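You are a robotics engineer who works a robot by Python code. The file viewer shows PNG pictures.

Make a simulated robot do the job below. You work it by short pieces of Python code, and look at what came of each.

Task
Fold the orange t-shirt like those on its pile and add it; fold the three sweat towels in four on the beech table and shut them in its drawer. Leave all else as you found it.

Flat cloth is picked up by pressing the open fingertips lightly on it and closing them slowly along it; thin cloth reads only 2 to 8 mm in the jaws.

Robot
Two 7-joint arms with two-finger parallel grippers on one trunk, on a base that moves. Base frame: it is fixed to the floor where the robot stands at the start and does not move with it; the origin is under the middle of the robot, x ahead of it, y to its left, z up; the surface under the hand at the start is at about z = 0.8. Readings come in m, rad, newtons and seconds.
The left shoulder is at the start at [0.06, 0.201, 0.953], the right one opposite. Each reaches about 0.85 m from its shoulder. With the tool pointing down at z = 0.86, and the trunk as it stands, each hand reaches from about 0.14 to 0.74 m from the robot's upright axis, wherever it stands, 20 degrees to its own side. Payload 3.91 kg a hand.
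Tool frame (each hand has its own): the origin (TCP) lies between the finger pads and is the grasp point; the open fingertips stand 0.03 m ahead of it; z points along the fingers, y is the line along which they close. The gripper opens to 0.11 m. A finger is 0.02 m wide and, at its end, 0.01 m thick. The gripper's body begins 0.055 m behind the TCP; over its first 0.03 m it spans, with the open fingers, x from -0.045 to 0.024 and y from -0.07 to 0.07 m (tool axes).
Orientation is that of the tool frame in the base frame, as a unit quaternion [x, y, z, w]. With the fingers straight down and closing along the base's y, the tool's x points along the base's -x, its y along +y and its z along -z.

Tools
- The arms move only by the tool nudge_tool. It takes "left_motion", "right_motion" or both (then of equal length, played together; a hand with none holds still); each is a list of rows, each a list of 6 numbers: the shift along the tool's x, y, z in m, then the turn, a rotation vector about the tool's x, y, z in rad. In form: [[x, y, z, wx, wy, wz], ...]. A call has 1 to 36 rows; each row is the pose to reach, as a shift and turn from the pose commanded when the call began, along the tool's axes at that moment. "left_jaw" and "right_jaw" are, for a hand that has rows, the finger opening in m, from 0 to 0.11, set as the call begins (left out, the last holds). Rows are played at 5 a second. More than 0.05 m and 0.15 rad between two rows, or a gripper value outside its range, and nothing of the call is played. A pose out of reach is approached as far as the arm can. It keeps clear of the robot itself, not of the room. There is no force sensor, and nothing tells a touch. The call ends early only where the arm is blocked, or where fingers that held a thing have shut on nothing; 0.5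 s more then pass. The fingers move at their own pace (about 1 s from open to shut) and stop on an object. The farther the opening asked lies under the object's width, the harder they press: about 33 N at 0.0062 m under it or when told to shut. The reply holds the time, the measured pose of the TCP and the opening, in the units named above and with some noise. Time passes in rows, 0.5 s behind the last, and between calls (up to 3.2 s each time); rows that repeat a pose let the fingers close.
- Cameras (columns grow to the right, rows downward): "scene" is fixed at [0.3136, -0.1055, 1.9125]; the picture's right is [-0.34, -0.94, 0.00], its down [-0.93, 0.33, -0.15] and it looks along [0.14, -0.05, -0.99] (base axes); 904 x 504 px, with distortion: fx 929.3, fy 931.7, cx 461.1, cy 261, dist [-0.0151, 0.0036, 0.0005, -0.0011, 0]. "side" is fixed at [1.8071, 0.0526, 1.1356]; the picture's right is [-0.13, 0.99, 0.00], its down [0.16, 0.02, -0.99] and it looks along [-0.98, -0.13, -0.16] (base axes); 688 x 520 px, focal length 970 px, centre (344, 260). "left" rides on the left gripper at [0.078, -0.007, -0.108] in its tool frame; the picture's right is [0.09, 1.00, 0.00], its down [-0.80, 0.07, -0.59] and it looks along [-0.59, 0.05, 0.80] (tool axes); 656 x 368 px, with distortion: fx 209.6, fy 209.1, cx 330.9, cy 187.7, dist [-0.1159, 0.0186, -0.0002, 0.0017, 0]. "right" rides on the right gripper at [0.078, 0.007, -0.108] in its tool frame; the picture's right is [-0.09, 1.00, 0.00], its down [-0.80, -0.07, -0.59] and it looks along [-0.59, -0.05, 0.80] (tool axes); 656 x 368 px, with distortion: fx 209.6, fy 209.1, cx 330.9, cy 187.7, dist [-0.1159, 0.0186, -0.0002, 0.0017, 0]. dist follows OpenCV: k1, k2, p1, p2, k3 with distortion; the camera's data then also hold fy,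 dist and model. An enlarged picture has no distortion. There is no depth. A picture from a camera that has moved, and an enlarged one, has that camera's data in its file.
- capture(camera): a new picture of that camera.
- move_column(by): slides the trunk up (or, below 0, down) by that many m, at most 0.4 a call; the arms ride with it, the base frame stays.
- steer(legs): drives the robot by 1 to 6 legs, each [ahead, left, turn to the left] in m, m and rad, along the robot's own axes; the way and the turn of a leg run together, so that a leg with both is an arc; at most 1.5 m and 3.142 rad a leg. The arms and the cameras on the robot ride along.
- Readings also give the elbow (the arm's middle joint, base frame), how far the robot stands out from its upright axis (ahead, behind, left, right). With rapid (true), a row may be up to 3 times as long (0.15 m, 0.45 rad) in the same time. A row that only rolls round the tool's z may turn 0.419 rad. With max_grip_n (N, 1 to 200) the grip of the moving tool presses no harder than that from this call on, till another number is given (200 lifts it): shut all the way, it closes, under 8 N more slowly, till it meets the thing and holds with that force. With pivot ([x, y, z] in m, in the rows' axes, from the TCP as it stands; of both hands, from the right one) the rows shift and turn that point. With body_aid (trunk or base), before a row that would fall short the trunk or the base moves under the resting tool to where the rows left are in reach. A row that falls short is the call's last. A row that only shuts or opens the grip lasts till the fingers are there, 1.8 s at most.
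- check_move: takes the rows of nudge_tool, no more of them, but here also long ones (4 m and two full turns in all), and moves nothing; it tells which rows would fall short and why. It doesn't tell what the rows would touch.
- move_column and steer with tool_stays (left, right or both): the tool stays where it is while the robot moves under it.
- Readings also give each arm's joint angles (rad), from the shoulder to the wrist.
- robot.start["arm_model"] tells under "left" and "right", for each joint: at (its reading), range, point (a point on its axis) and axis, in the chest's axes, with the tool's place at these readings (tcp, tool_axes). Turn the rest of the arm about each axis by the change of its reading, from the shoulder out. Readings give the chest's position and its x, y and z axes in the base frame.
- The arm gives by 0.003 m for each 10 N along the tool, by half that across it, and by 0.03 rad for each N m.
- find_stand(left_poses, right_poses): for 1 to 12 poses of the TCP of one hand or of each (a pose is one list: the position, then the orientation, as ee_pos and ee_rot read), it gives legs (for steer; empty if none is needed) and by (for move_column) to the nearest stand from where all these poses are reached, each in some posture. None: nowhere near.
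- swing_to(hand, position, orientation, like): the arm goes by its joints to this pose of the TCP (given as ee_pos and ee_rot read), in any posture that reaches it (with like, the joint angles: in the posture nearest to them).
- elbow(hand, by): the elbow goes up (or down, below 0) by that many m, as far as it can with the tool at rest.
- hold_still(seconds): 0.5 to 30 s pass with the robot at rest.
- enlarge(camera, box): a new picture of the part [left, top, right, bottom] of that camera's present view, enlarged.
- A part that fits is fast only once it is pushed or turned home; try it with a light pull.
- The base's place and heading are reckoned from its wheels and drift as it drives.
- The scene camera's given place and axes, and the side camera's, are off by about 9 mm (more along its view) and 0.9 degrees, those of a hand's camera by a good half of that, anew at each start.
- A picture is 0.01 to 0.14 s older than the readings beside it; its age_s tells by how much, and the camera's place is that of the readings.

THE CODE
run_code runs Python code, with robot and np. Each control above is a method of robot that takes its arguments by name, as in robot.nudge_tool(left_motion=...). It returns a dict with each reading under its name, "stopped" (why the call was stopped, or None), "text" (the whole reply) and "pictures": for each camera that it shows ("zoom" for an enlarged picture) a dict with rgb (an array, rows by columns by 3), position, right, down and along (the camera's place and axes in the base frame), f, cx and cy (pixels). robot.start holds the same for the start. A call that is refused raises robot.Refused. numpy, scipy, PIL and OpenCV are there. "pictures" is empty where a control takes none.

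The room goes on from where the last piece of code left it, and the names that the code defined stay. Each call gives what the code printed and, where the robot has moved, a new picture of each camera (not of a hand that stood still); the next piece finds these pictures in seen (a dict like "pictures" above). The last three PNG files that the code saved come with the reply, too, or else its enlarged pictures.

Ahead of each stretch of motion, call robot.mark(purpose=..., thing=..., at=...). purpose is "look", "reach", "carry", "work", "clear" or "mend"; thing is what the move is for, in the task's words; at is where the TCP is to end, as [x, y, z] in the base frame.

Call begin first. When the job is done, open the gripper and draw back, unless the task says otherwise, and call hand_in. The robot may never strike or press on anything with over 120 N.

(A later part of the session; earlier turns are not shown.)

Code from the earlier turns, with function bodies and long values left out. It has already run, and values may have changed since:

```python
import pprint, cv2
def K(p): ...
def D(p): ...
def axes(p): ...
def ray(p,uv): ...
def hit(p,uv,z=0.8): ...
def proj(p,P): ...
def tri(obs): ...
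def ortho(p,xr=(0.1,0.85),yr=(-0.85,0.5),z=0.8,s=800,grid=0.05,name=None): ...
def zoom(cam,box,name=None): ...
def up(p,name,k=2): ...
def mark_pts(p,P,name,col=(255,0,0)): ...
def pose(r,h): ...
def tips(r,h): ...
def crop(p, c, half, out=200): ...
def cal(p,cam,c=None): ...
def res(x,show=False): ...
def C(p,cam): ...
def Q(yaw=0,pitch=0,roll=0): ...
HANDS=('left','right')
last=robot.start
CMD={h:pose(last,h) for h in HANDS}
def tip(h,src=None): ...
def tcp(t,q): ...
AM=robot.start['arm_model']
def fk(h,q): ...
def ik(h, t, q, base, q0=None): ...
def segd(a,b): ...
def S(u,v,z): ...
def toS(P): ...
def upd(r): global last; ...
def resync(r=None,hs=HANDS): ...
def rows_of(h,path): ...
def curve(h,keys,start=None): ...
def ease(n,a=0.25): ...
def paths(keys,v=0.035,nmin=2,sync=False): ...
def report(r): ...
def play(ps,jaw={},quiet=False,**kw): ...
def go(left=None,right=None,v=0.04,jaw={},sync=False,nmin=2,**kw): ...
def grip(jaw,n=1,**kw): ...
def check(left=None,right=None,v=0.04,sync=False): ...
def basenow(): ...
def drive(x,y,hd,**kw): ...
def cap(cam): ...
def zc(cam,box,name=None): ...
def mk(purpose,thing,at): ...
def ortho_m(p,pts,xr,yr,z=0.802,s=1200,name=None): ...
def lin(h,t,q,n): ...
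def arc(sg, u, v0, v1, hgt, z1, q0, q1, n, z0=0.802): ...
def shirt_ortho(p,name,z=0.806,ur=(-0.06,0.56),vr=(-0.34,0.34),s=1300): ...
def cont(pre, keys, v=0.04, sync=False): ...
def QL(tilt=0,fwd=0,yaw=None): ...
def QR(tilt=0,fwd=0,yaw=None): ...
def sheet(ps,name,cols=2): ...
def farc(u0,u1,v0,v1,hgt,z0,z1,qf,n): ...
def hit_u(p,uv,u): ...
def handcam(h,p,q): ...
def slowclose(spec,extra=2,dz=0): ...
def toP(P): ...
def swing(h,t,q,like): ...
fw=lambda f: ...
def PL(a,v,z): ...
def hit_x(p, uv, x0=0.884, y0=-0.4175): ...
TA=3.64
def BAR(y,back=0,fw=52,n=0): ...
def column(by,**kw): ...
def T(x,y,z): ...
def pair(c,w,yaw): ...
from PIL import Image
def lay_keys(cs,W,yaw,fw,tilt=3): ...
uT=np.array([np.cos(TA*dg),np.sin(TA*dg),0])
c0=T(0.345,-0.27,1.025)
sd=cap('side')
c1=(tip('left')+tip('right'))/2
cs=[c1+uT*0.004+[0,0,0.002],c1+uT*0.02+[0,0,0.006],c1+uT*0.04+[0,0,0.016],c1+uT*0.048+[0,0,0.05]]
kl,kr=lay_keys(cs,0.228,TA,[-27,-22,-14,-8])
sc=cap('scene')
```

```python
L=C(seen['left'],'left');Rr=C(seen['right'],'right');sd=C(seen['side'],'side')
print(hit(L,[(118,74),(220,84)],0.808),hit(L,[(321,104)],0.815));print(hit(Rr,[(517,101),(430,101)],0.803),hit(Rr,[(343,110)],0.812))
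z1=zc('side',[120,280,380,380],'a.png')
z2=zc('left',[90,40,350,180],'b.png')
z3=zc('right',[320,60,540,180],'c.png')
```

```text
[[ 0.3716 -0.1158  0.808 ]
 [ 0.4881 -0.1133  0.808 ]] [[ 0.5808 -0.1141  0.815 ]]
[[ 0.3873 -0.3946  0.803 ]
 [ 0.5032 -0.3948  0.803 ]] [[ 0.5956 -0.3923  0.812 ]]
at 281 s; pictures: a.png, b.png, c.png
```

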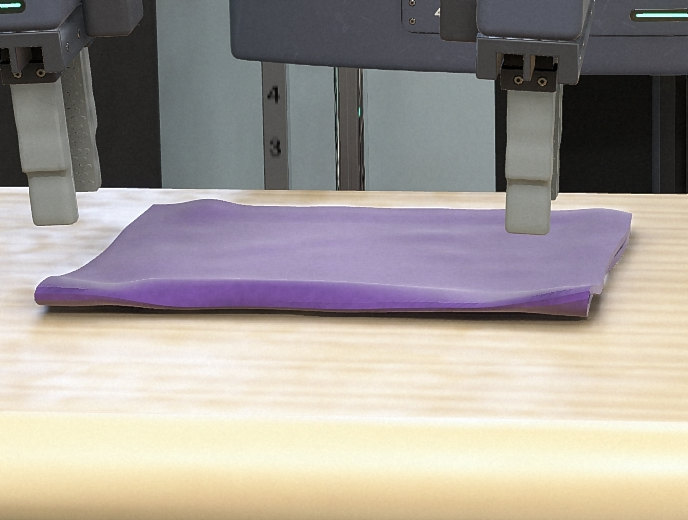

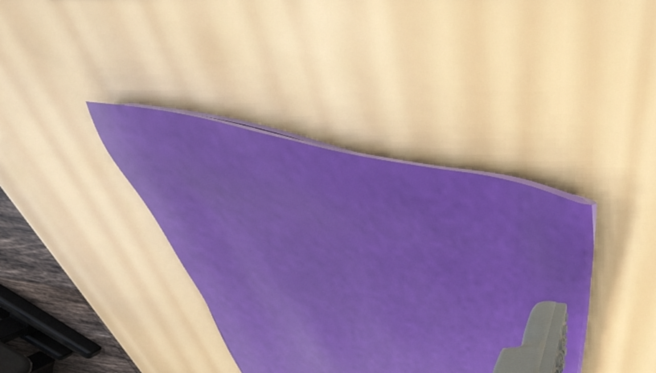

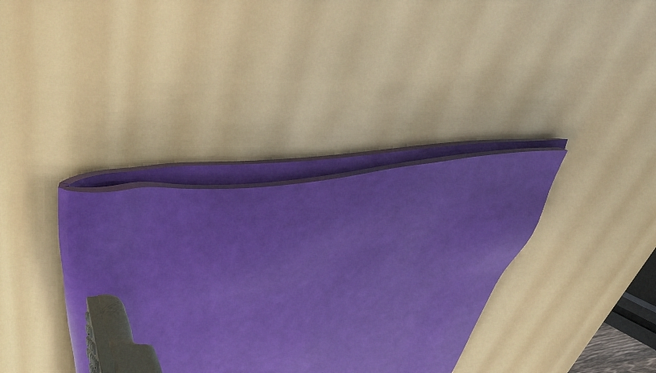

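```python
from scipy.spatial import cKDTree
def boxpts(x,y,z,d=0.012):
    g=np.stack(np.meshgrid(*[np.linspace(a,b,max(2,int(np.ceil((b-a)/d))+1)) for a,b in(x,y,z)],indexing='ij'),-1).reshape(-1,3);return g
th=np.linspace(0,2*np.pi,20,endpoint=False)
HP=np.vstack([boxpts((-0.045,0.024),(-0.07,0.07),(-0.10,-0.055)),boxpts((0.03,0.10),(-0.03,0.03),(-0.135,-0.095)),boxpts((-0.01,0.01),(-0.035,0.035),(-0.055,0.03)),
  np.array([[0.048*np.cos(a),0.048*np.sin(a),z] for a in th for z in np.linspace(-0.25,-0.10,12)]),boxpts((-0.07,-0.03),(-0.025,0.025),(-0.16,-0.10))])
def hpts(t,q): return tcp(t,q)+q.apply(HP)
def hclear(ps):
    n=max(len(p) for p in ps.values());out=[]
    g=lambda h,i:(ps[h][min(i,len(ps[h])-1)] if h in ps else (tip(h),CMD[h][1]))
    for i in range(n): out.append(cKDTree(hpts(*g('left',i))).query(hpts(*g('right',i)))[0].min())
    return np.round(out,3)
def aclear(ps,base=None,step=1):
    base=base or basenow();n=max(len(p) for p in ps.values());q={h:last[h+'_joint angles'] for h in HANDS};out=[]
    g=lambda h,i:(ps[h][min(i,len(ps[h])-1)] if h in ps else (tip(h),CMD[h][1]))
    for i in list(range(0,n,step))+[n-1]:
        P={};e=0
        for h in HANDS: q[h],e_,P[h]=ik(h,*g(h,i),base,q[h]);e=max(e,e_)
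        out.append((i,round(segd(P['left'],P['right']),3),round(e,3)))
    print(out);print({h:np.round(q[h],2) for h in HANDS})
def chk(ps):
    n=max(len(p) for p in ps.values());ps={h:list(p)+[p[-1]]*(n-len(p)) for h,p in ps.items()}
    idx=np.unique(np.linspace(0,n-1,min(n,36)).round().astype(int))
    print(n,'rows',robot.check_move(**{h+'_motion':rows_of(h,[p[i] for i in idx]) for h,p in ps.items()})['text'][:900])
def foldpath(p0,p1,hgt,q0,q1,n,pw=1.0):
    p0=np.array(p0);p1=np.array(p1);out=[]
    for f in ease(n,0.2):
        th=np.pi*f;g=f*f*(3-2*f);w=(1-np.cos(th))/2
        p=p0+(p1-p0)*w;p[2]=p0[2]+(p1[2]-p0[2])*f+hgt*max(np.sin(th),0)**pw
        out.append((p,Q(*(np.array(q0,float)+(np.array(q1,float)-np.array(q0,float))*g))))
    return out
# roll<0: fingers point right, so the left (outer) finger is the lower one
qn0=(0,3,-4);qf0=(0,-6,-4)
pn=T(0.394,-0.131,0.801);pf=T(0.560,-0.130,0.8015)
kl=[(T(0.49,-0.125,0.875),Q(-45,0,0)),(pn+[0,0.002,0.045],Q(*qn0))]
kr=[(T(0.615,-0.27,0.875),Q(50,-6,0)),(pf+[0,0.002,0.045],Q(*qf0))]
A=paths({'left':kl,'right':kr},0.035,2,True)
print(hclear(A));aclear(A,step=3)
F={'left':foldpath(pn+[0,-0.015,0],T(0.409,-0.36,0.826),0.085,qn0,(3,3,18),14),'right':foldpath(pf+[0,-0.015,0],T(0.575,-0.36,0.828),0.085,qf0,(3,-6,18),14)}
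B={h:A[h]+F[h] for h in A};print(hclear(F));aclear(B,step=3);chk(B)
```

```text
[0.096 0.088 0.08  0.067 0.052 0.045 0.046 0.048 0.046 0.048 0.026 0.012 0.011 0.014 0.017]
[(0, np.float64(0.228), np.float64(0.0)), (3, np.float64(0.209), np.float64(0.0)), (6, np.float64(0.189), np.float64(0.0)), (9, np.float64(0.181), np.float64(0.0)), (12, np.float64(0.171), np.float64(0.0)), (14, np.float64(0.167), np.float64(0.0))]
{'left': array([-0.36,  0.85,  0.06,  2.01, -0.77,  0.47,  1.05]), 'right': array([-0.14,  1.34,  0.57,  1.01, -0.93,  1.33,  0.91])}
[0.017 0.017 0.017 0.017 0.017 0.017 0.017 0.016 0.016 0.016 0.016 0.015 0.015 0.015]
[(0, np.float64(0.228), np.float64(0.0)), (3, np.float64(0.209), np.float64(0.0)), (6, np.float64(0.189), np.float64(0.0)), (9, np.float64(0.181), np.float64(0.0)), (12, np.float64(0.171), np.float64(0.0)), (15, np.float64(0.169), np.float64(0.0)), (18, np.float64(0.163), np.float64(0.0)), (21, np.float64(0.146), np.float64(0.0)), (24, np.float64(0.124), np.float64(0.0)), (27, np.float64(0.12), np.float64(0.0)), (28, np.float64(0.121), np.float64(0.0))]
{'left': array([-0.88,  1.48,  0.11,  1.  , -0.56,  1.26,  1.25]), 'right': array([ 0.58,  1.15,  0.74,  1.27, -0.81,  1.13,  0.32])}
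29 rows every row is in reach
at 281 s; pictures: scene, side
```

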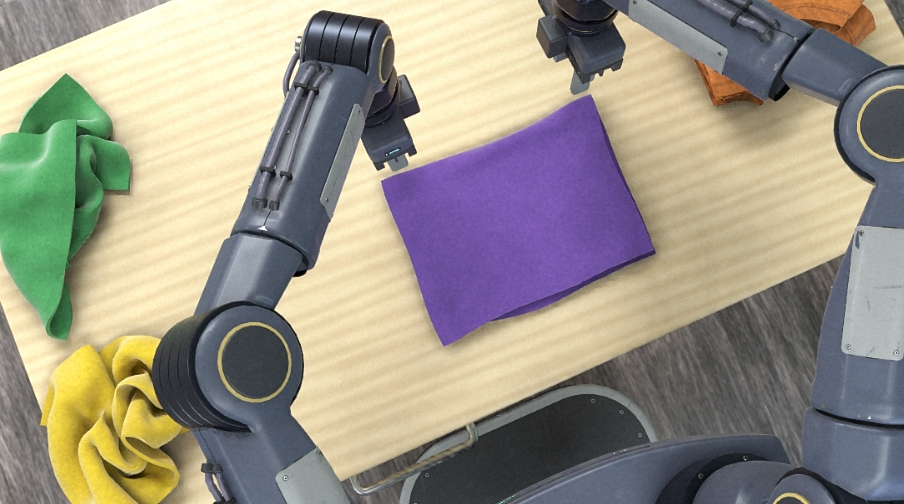

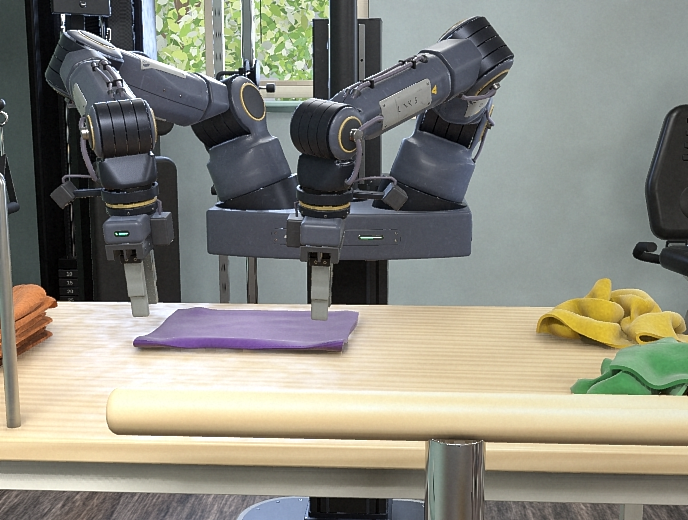

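```python
print(AM['right']['range'],AM['left']['range'])
qn0=(0,4,-4);qf0=(180,5,4)
kl=[(T(0.49,-0.125,0.875),Q(-45,0,0)),(pn+[0,0.002,0.045],Q(*qn0))]
kr=[(T(0.61,-0.27,0.875),Q(135,4,0)),(pf+[0,0.002,0.045],Q(*qf0))]
A=paths({'left':kl,'right':kr},0.035,2,True)
print(hclear(A))
F={'left':foldpath(pn+[0,-0.015,0],T(0.409,-0.36,0.826),0.085,qn0,(2,4,18),14),'right':foldpath(pf+[0,-0.015,0],T(0.575,-0.36,0.828),0.085,qf0,(180,5,-18),14)}
B={h:A[h]+F[h] for h in A};print(hclear(F));aclear(B,step=3);chk(B)
```

```text
[[-2.25147, 2.25147], [-1.46608, 2.05949], [-2.56563, 2.56563], [0.03491, 2.6529], [-2.86234, 2.86234], [-2.00713, 2.00713], [-3.00197, 3.00197]] [[-2.25147, 2.25147], [-1.46608, 2.05949], [-2.56563, 2.56563], [0.03491, 2.6529], [-2.86234, 2.86234], [-2.00713, 2.00713], [-3.00197, 3.00197]]
[0.098 0.093 0.086 0.077 0.069 0.062 0.056 0.053 0.05  0.046 0.045 0.045 0.045 0.047]
[0.047 0.047 0.047 0.047 0.047 0.046 0.046 0.045 0.044 0.044 0.043 0.043 0.043 0.043]
[(0, np.float64(0.228), np.float64(0.0)), (3, np.float64(0.209), np.float64(0.0)), (6, np.float64(0.189), np.float64(0.0)), (9, np.float64(0.175), np.float64(0.0)), (12, np.float64(0.17), np.float64(0.0)), (15, np.float64(0.171), np.float64(0.0)), (18, np.float64(0.166), np.float64(0.0)), (21, np.float64(0.145), np.float64(0.0)), (24, np.float64(0.119), np.float64(0.0)), (27, np.float64(0.115), np.float64(0.0)), (27, np.float64(0.115), np.float64(0.0))]
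{'left': array([-0.89,  1.47,  0.1 ,  1.02, -0.57,  1.25,  1.26]), 'right': array([ 0.72,  1.29,  1.07,  1.31, -1.14,  1.26, -2.63])}
28 rows every row is in reach
at 281 s; pictures: scene, side
```

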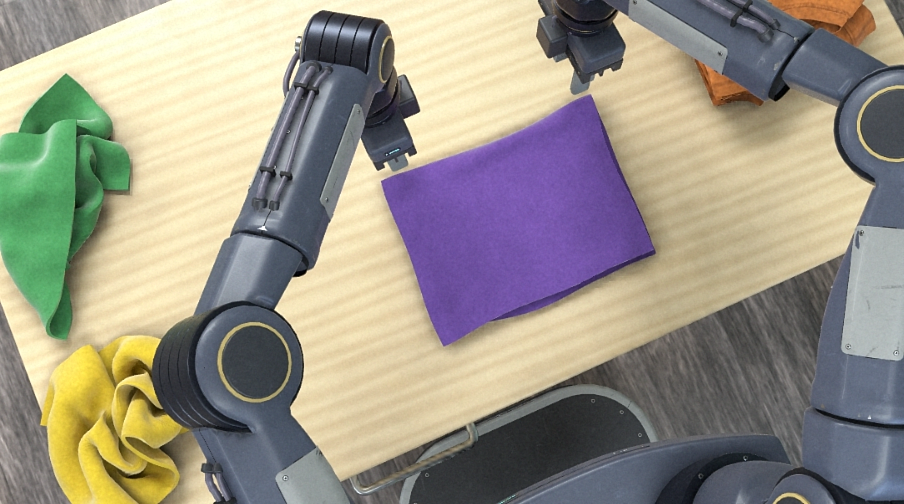

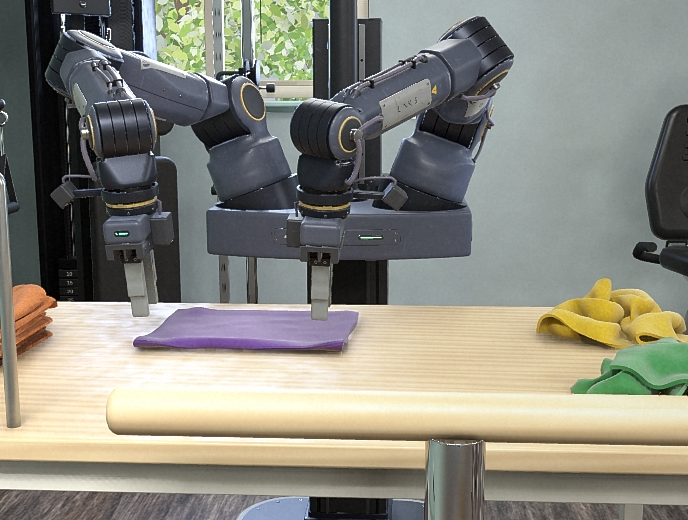

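```python
mk('reach','sweat towels',pn)
play(A,{'left':0.042,'right':0.042})
L=cap('left');Rr=cap('right')
def fingerpts(h,t,q,w):
    return np.array([t+q.apply([sx*0.01,sy*w/2,0]) for sy in(-1,1) for sx in(-1,1)])
def showpinch(pics,targets,name,zoomf=2):
    ims=[]
    for p,(t,q,w) in zip(pics,targets):
        im=cv2.resize(np.ascontiguousarray(p['rgb']),None,fx=zoomf,fy=zoomf,interpolation=cv2.INTER_CUBIC)
        uv=(proj(p,fingerpts(None,t,q,w))+0.5)*zoomf-0.5
        for a in(0,2): cv2.line(im,tuple(int(round(x)) for x in uv[a]),tuple(int(round(x)) for x in uv[a+1]),(255,0,0),1,cv2.LINE_AA)
        ims.append(im[:460,300:1020])
    sheet(ims,name,2)
showpinch([L,Rr],[(pn,Q(*qn0),0.042),(pf,Q(*qf0),0.042)],'a.png')
```

```text
left tip [ 0.3952 -0.1277  0.845 ] err mm [ 1.2  1.3 -1. ] rot err 0.004 jaw 0.0425 q [-0.323, 0.833, 0.093, 2.033, -0.857, 0.469, 1.117]
  right tip [ 0.5602 -0.1267  0.8467] err mm [0.2 1.4 0.2] rot err 0.003 jaw 0.0425 q [-0.03, 1.442, 0.887, 1.03, -1.248, 1.464, -2.128]
  t 284.5 base [0.0138, -0.183, 0.058] chest z 1.1025 stopped None
at 285 s; pictures: scene, right, left, side, a.png
```

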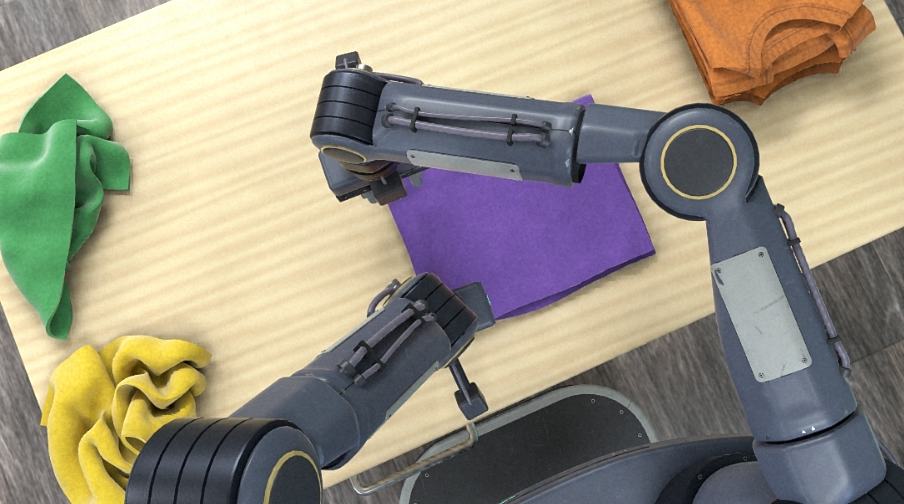

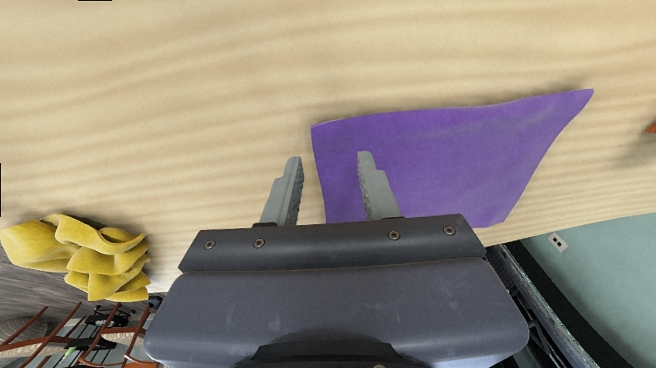

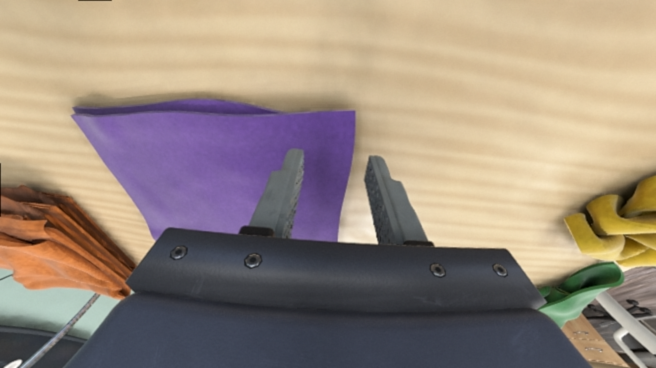

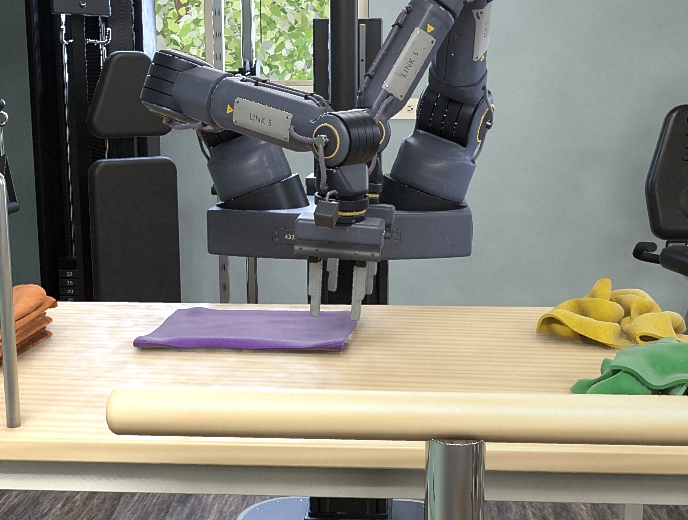

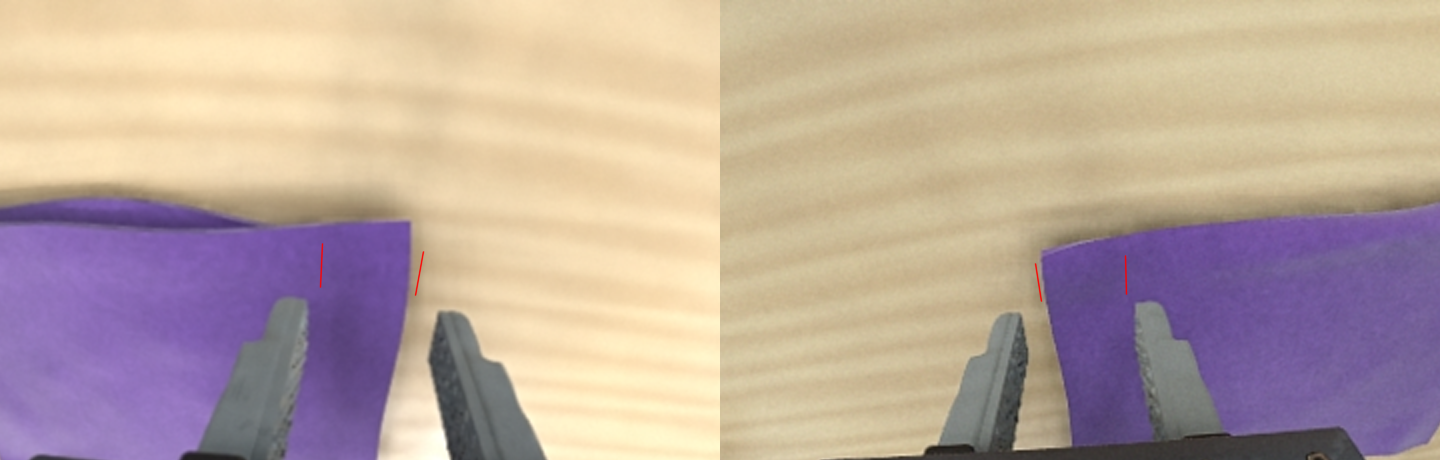

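```python
qn0=(0,4,-6);qf0=(180,5,6)
pn=T(0.393,-0.1325,0.8022);pf=T(0.561,-0.130,0.8022)
mk('reach','sweat towels',pn)
go(left=[(pn,Q(*qn0))],right=[(pf,Q(*qf0))],v=0.016,sync=True)
slowclose({'left':([0,-0.014,0],0.036),'right':([0,-0.014,0],0.036)})
z2=zc('left',[230,90,430,230],'a.png');z3=zc('right',[230,90,430,230],'b.png');z1=zc('side',[260,280,400,380],'c.png')
```

```text
left tip [ 0.3939 -0.1313  0.8041] err mm [0.9 1.3 1.8] rot err 0.004 jaw 0.0422 q [-0.347, 0.946, 0.0, 2.023, -0.927, 0.309, 1.176]
  right tip [ 0.5612 -0.1286  0.8043] err mm [-0.   1.4  2.1] rot err 0.008 jaw 0.0427 q [-0.04, 1.511, 0.827, 0.99, -1.276, 1.415, -2.133]
  t 285.8 base [0.0138, -0.183, 0.058] chest z 1.1028 stopped None
  left tip [ 0.3955 -0.1441  0.8048] err mm [2.3 2.5 2.5] rot err 0.008 jaw 0.0161 q [-0.368, 0.963, 0.017, 2.004, -0.942, 0.326, 1.223]
  right tip [ 0.5605 -0.1409  0.8056] err mm [-0.4  3.2  3.4] rot err 0.006 jaw 0.011 q [-0.003, 1.504, 0.852, 1.019, -1.297, 1.431, -2.143]
  t 290.2 base [0.0138, -0.183, 0.058] chest z 1.103 stopped None
at 290 s; pictures: scene, right, left, side, a.png, b.png, c.png
```

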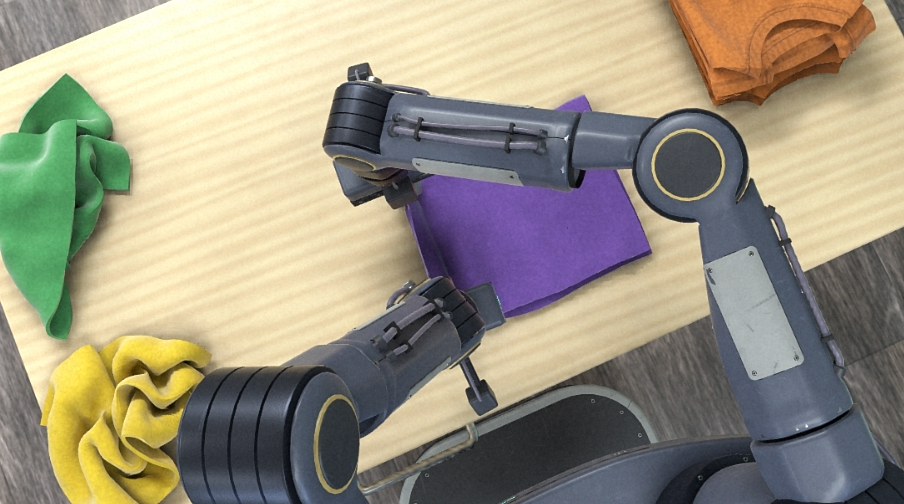

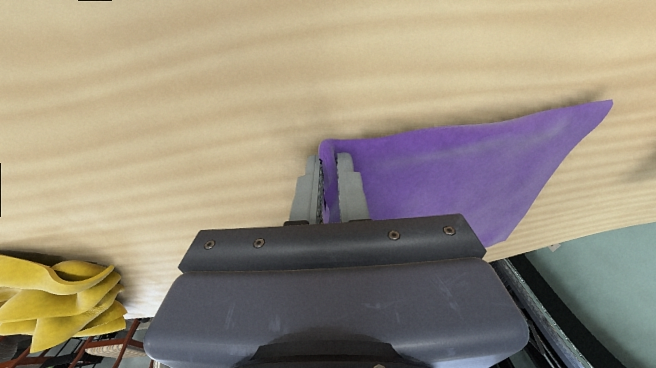

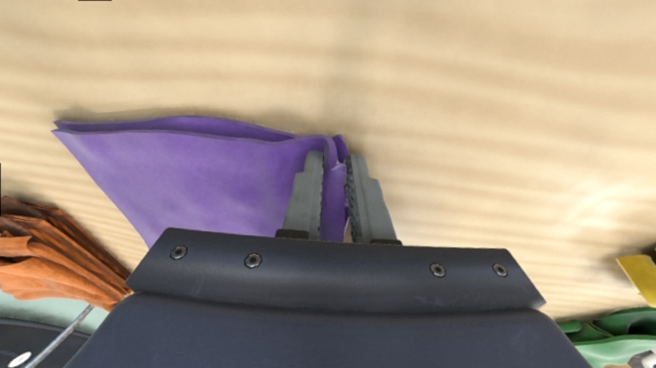

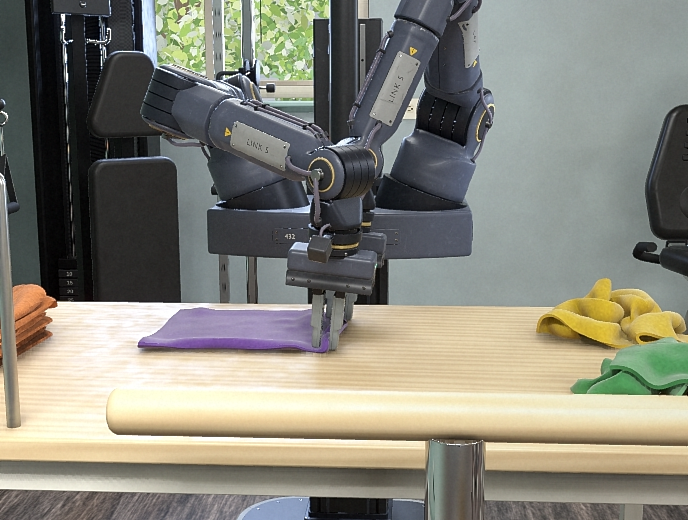

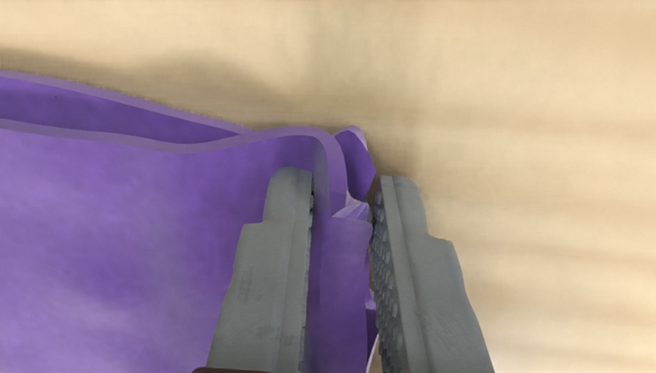

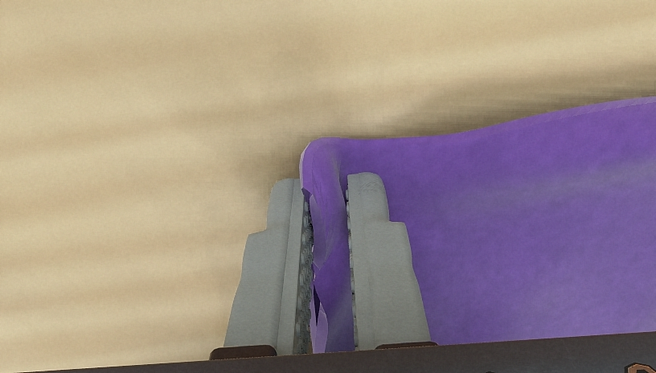

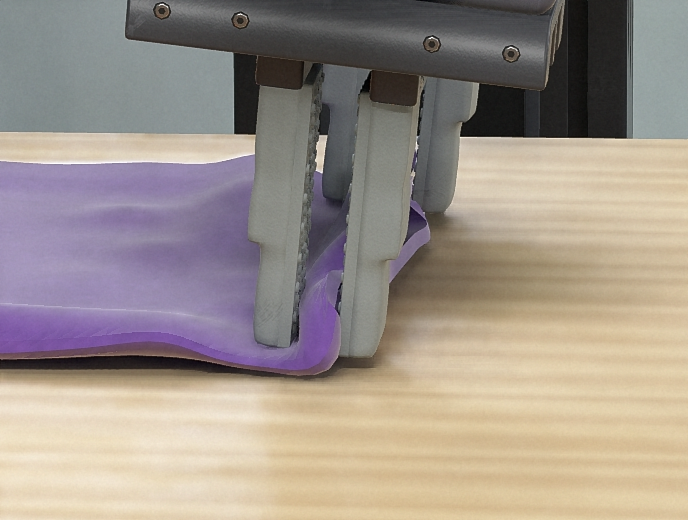

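```python
mk('work','sweat towels',T(0.408,-0.352,0.826))
r=play({h:[(tip(h)+[0,0,0.0015],CMD[h][1])] for h in HANDS},{'left':0,'right':0},max_grip_n=22)
F={'left':foldpath(tip('left'),T(0.408,-0.352,0.826),0.08,qn0,(2,4,14),16),'right':foldpath(tip('right'),T(0.576,-0.349,0.829),0.08,qf0,(180,5,-18),16)}
if min(r['left_grip_width'],r['right_grip_width'])>0.004:
    play(F)
z2=zc('left',[180,60,480,240],'a.png');z3=zc('right',[180,60,480,240],'b.png');z1=zc('side',[110,270,310,380],'c.png')
```

```text
left tip [ 0.3954 -0.1454  0.8054] err mm [2.2 1.3 1.6] rot err 0.009 jaw 0.0132 q [-0.368, 0.962, 0.019, 2.005, -0.941, 0.326, 1.225]
  right tip [ 0.5604 -0.1422  0.8061] err mm [-0.6  1.9  2.4] rot err 0.004 jaw 0.0077 q [-0.002, 1.501, 0.85, 1.026, -1.299, 1.429, -2.135]
  t 291.0 base [0.0138, -0.1831, 0.058] chest z 1.103 stopped None
  left tip [ 0.4088 -0.3509  0.826 ] err mm [ 0.8  1.  -0. ] rot err 0.002 jaw 0.0132 q [-0.82, 1.393, 0.169, 1.173, -0.661, 1.134, 1.312]
  right tip [ 0.576  -0.3492  0.8293] err mm [-0.1 -0.1  0.4] rot err 0.004 jaw 0.0062 q [0.693, 1.279, 1.054, 1.325, -1.131, 1.241, -2.597]
  t 295.5 base [0.0138, -0.183, 0.058] chest z 1.1034 stopped None
at 296 s; pictures: scene, right, left, side, a.png, b.png, c.png
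```

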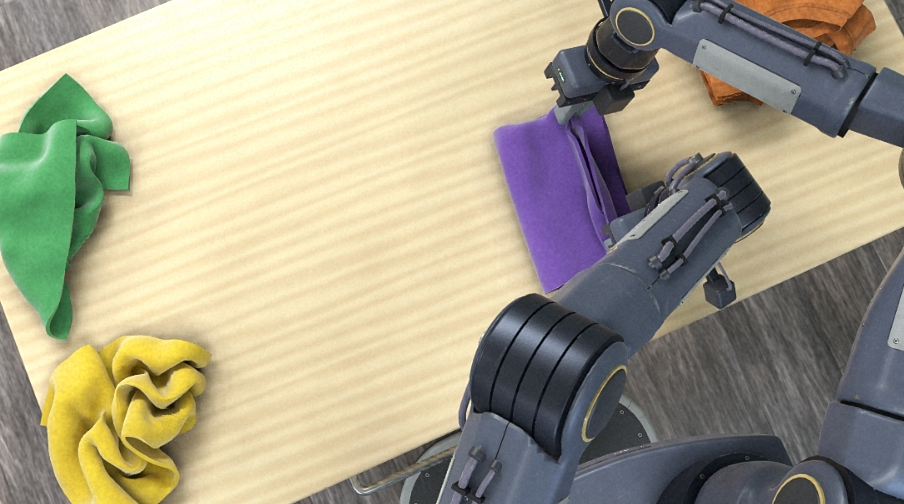

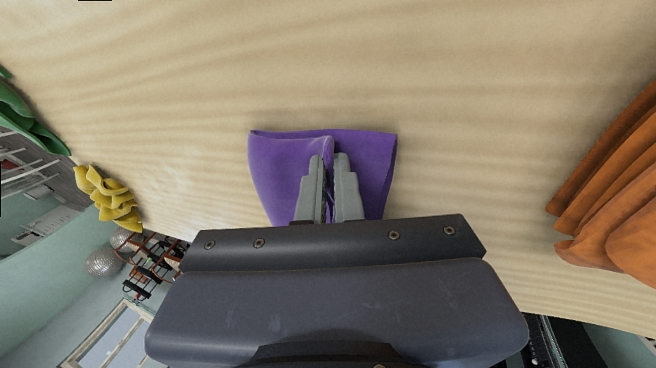

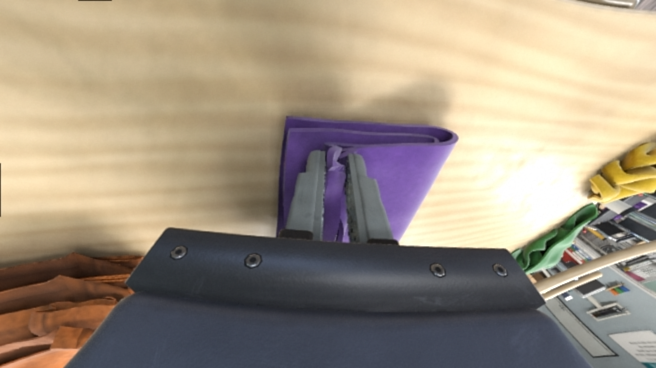

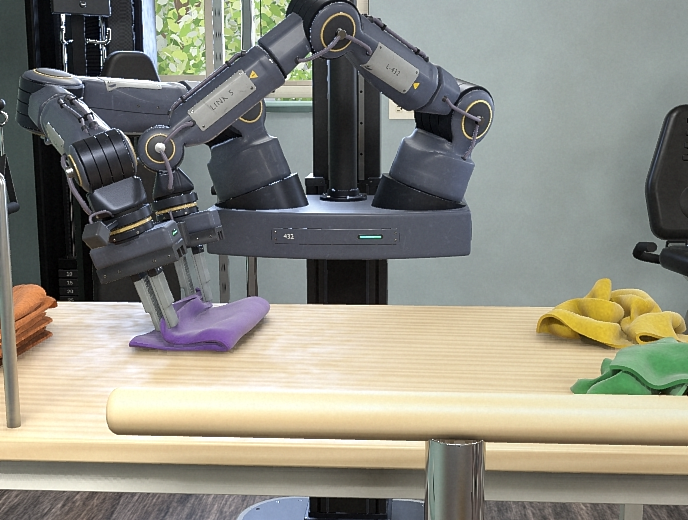

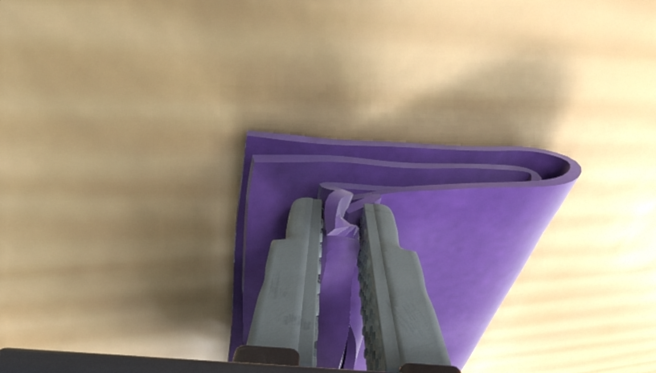

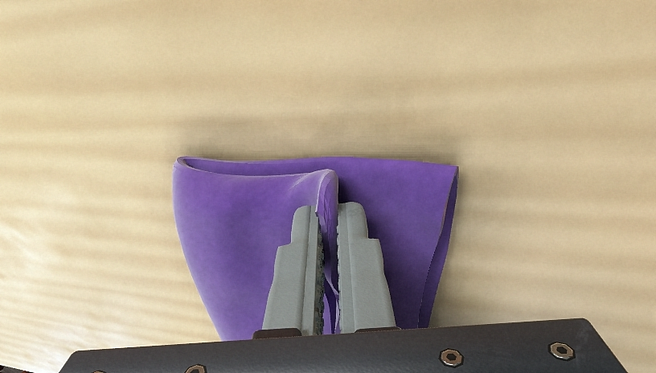

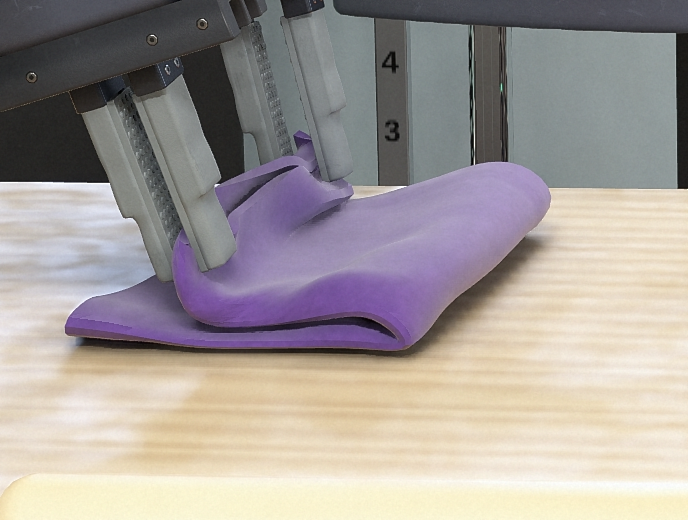

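```python
L=C(seen['left'],'left');Rr=C(seen['right'],'right');sc=C(seen['scene'],'scene')
print('near lower corners',hit(z2,[(248,132)],0.804),hit(z2,[(252,156)],0.812),'near fold',hit(z2,[(581,168)],0.822),'flap near edge',hit(z2,[(450,186)],0.83))
print('far lower corner',hit(z3,[(458,166)],0.808),'far fold',hit(z3,[(175,163)],0.81),'flap far',hit(z3,[(333,170),(260,176)],0.825))
ortho(sc,(0.33,0.65),(-0.46,-0.16),0.815,2400,0.02,'a.png');
```

```text
near lower corners [[ 0.3841 -0.3828  0.804 ]] [[ 0.3893 -0.3821  0.812 ]] near fold [[ 0.386  -0.2498  0.822 ]] flap near edge [[ 0.3903 -0.3135  0.83  ]]
far lower corner [[ 0.5951 -0.3973  0.808 ]] far fold [[ 0.592  -0.2633  0.81  ]] flap far [[ 0.6002 -0.3513  0.825 ]
 [ 0.5959 -0.3185  0.825 ]]
at 296 s; pictures: a.png
```

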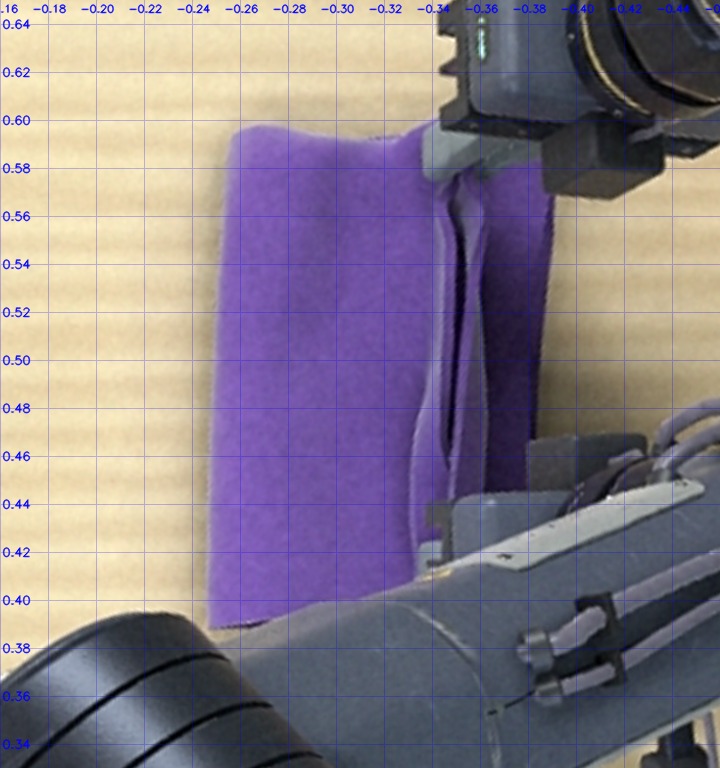

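```python
mk('work','sweat towels',T(0.574,-0.368,0.829))
go(left=[(tip('left')+[-0.001,-0.003,0.001],CMD['left'][1])],right=[(T(0.574,-0.368,0.830),Q(178,5,-20))],v=0.012,sync=True)
z2=zc('left',[180,60,480,240],'a.png');z3=zc('right',[180,60,480,240],'b.png');z1=zc('side',[110,270,310,380],'c.png')
```

```text
left tip [ 0.4082 -0.3531  0.8266] err mm [ 1.2  1.8 -0.4] rot err 0.002 jaw 0.0132 q [-0.824, 1.396, 0.171, 1.166, -0.66, 1.14, 1.312]
  right tip [ 0.5735 -0.3671  0.8296] err mm [-0.5  0.9 -0.4] rot err 0.003 jaw 0.0059 q [0.759, 1.278, 1.084, 1.335, -1.121, 1.236, -2.611]
  t 297.1 base [0.0138, -0.183, 0.058] chest z 1.1035 stopped None
at 297 s; pictures: scene, right, side, a.png, b.png, c.png
```

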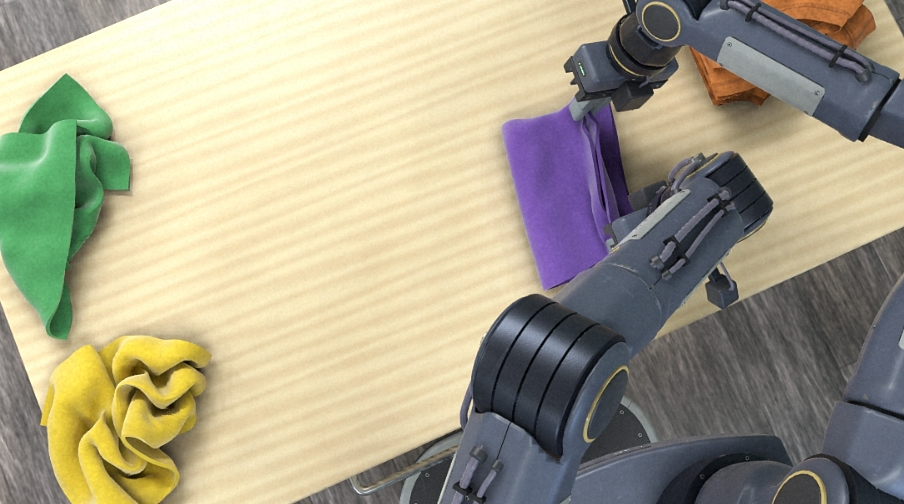

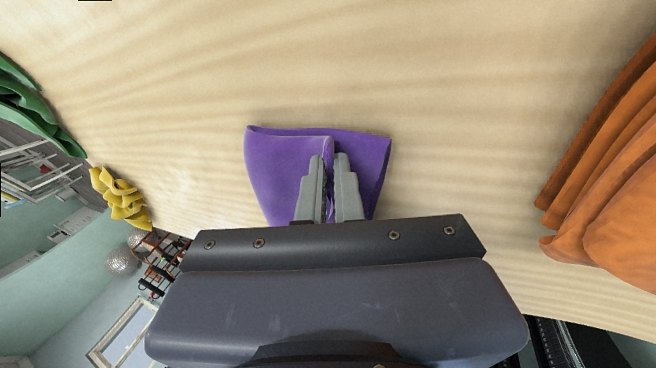

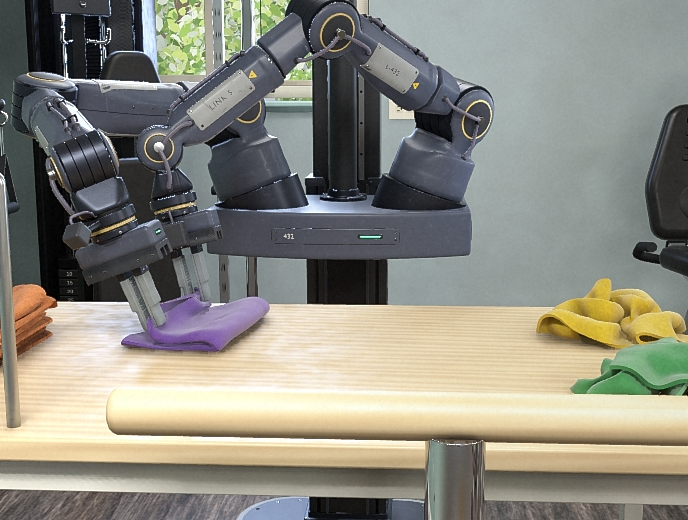

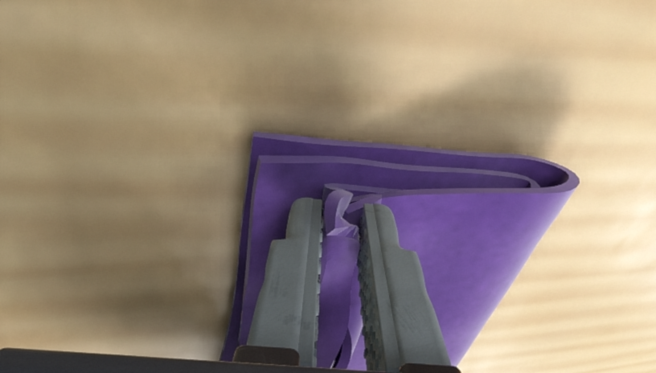

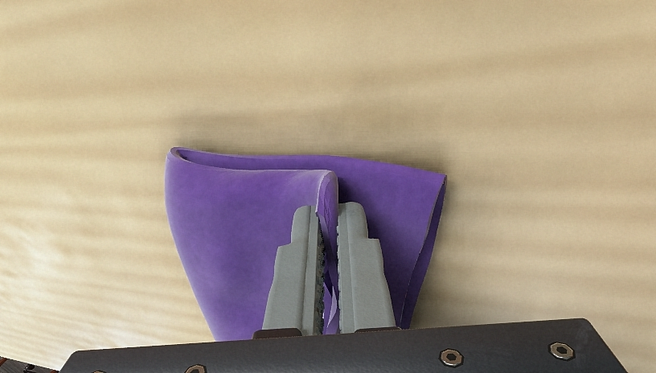

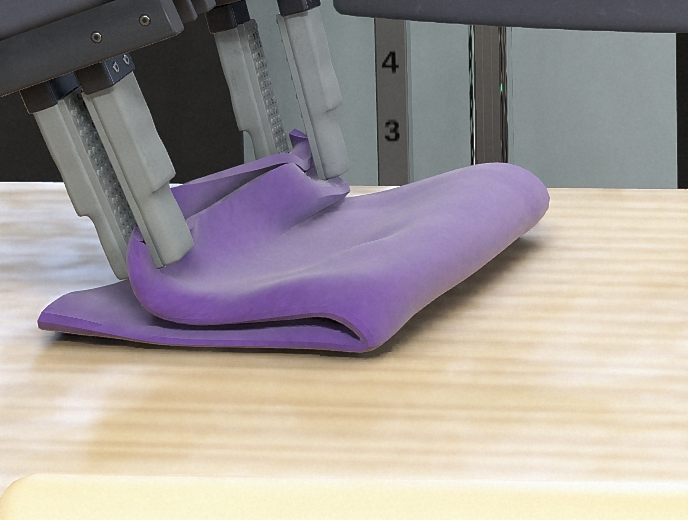

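```python
a=tip('left');b=tip('right')
kl=[(a+[0,-0.002,0.002],Q(2,4,14)),(a+[0,-0.02,0.004],Q(2,4,11)),(a+[0,-0.042,0.008],Q(2,4,6)),(a+[0,-0.048,0.04],Q(2,4,2))]
kr=[(b+[0,-0.002,0.001],Q(178,5,-20)),(b+[0,-0.02,0.001],Q(178,5,-16)),(b+[0,-0.042,0.005],Q(178,5,-9)),(b+[0,-0.048,0.04],Q(176,5,-4))]
mk('clear','sweat towels',kl[-1][0])
go(left=kl,right=kr,v=0.014,sync=True,jaw={'left':0.04,'right':0.036},max_grip_n=200)
z2=zc('left',[230,60,530,240],'a.png');z3=zc('right',[130,60,430,240],'b.png');z1=zc('side',[100,270,300,380],'c.png')
```

```text
left tip [ 0.4075 -0.4015  0.8668] err mm [ 0.4  1.5 -0.2] rot err 0.005 jaw 0.0403 q [-0.801, 1.306, 0.257, 1.194, -0.648, 1.03, 1.309]
  right tip [ 0.5736 -0.4149  0.8702] err mm [-0.5  1.   0.2] rot err 0.003 jaw 0.0361 q [0.674, 1.127, 1.014, 1.344, -1.185, 1.377, -2.512]
  t 299.3 base [0.0138, -0.183, 0.058] chest z 1.1018 stopped None
at 299 s; pictures: scene, right, left, side, a.png, b.png, c.png
```

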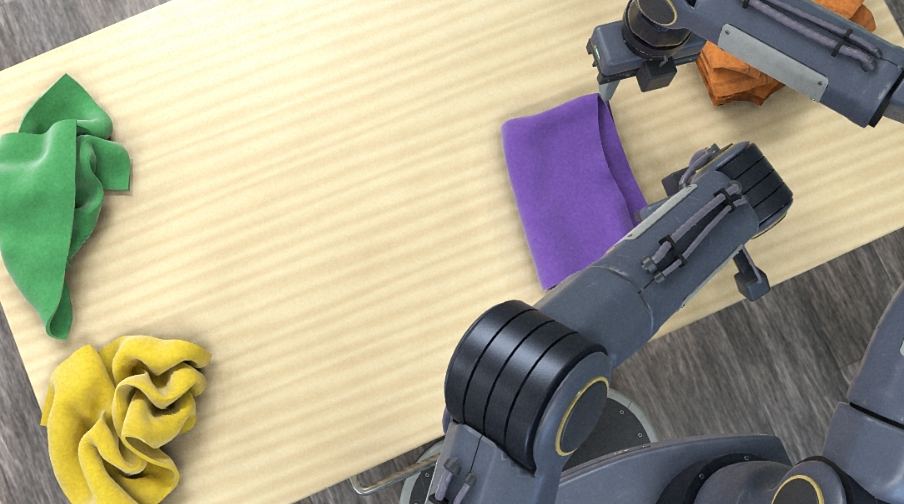

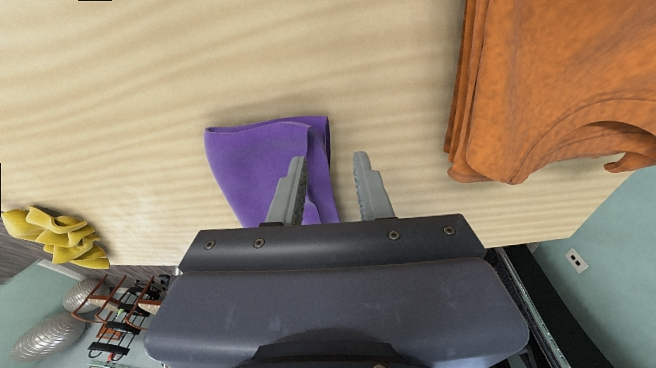

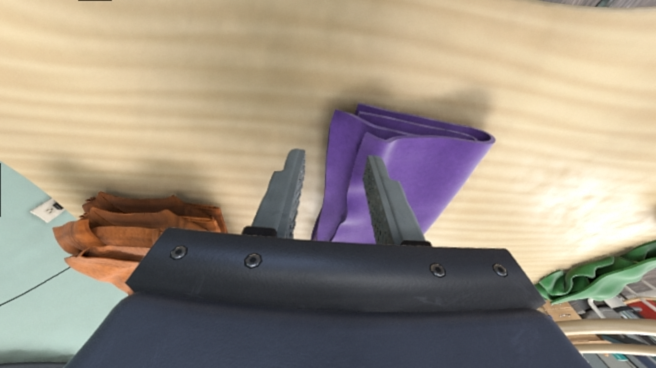

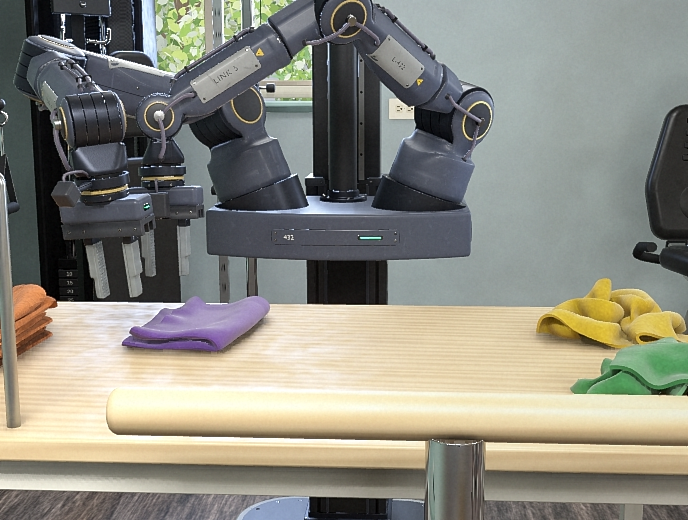

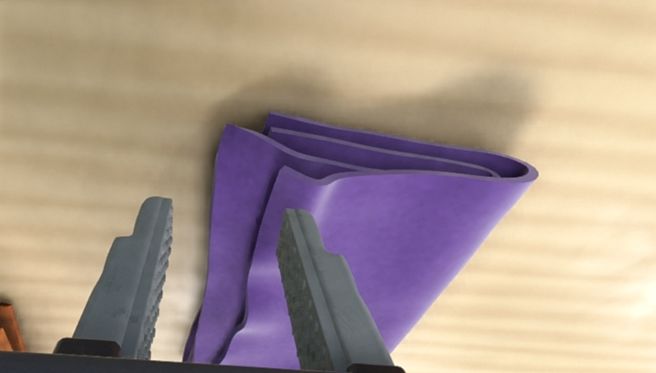

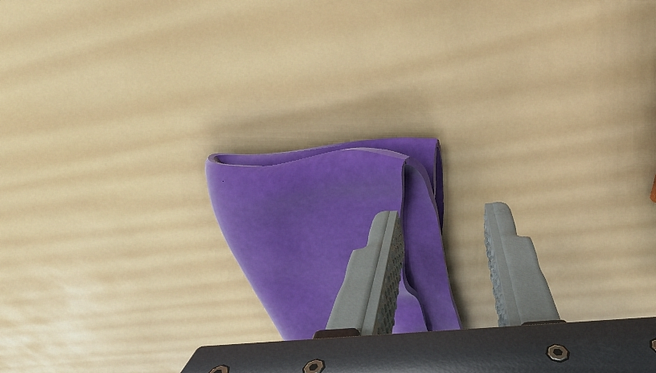

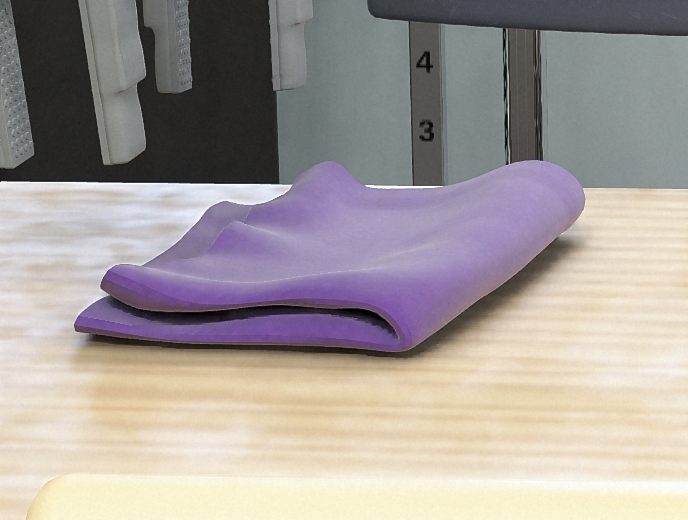

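```python
zy=zc('scene',[10,320,250,504],'a.png');zg=zc('scene',[0,60,200,350],'b.png');zs=zc('side',[520,260,688,410],'c.png')
```

```text
at 299 s; pictures: a.png, b.png, c.png
```

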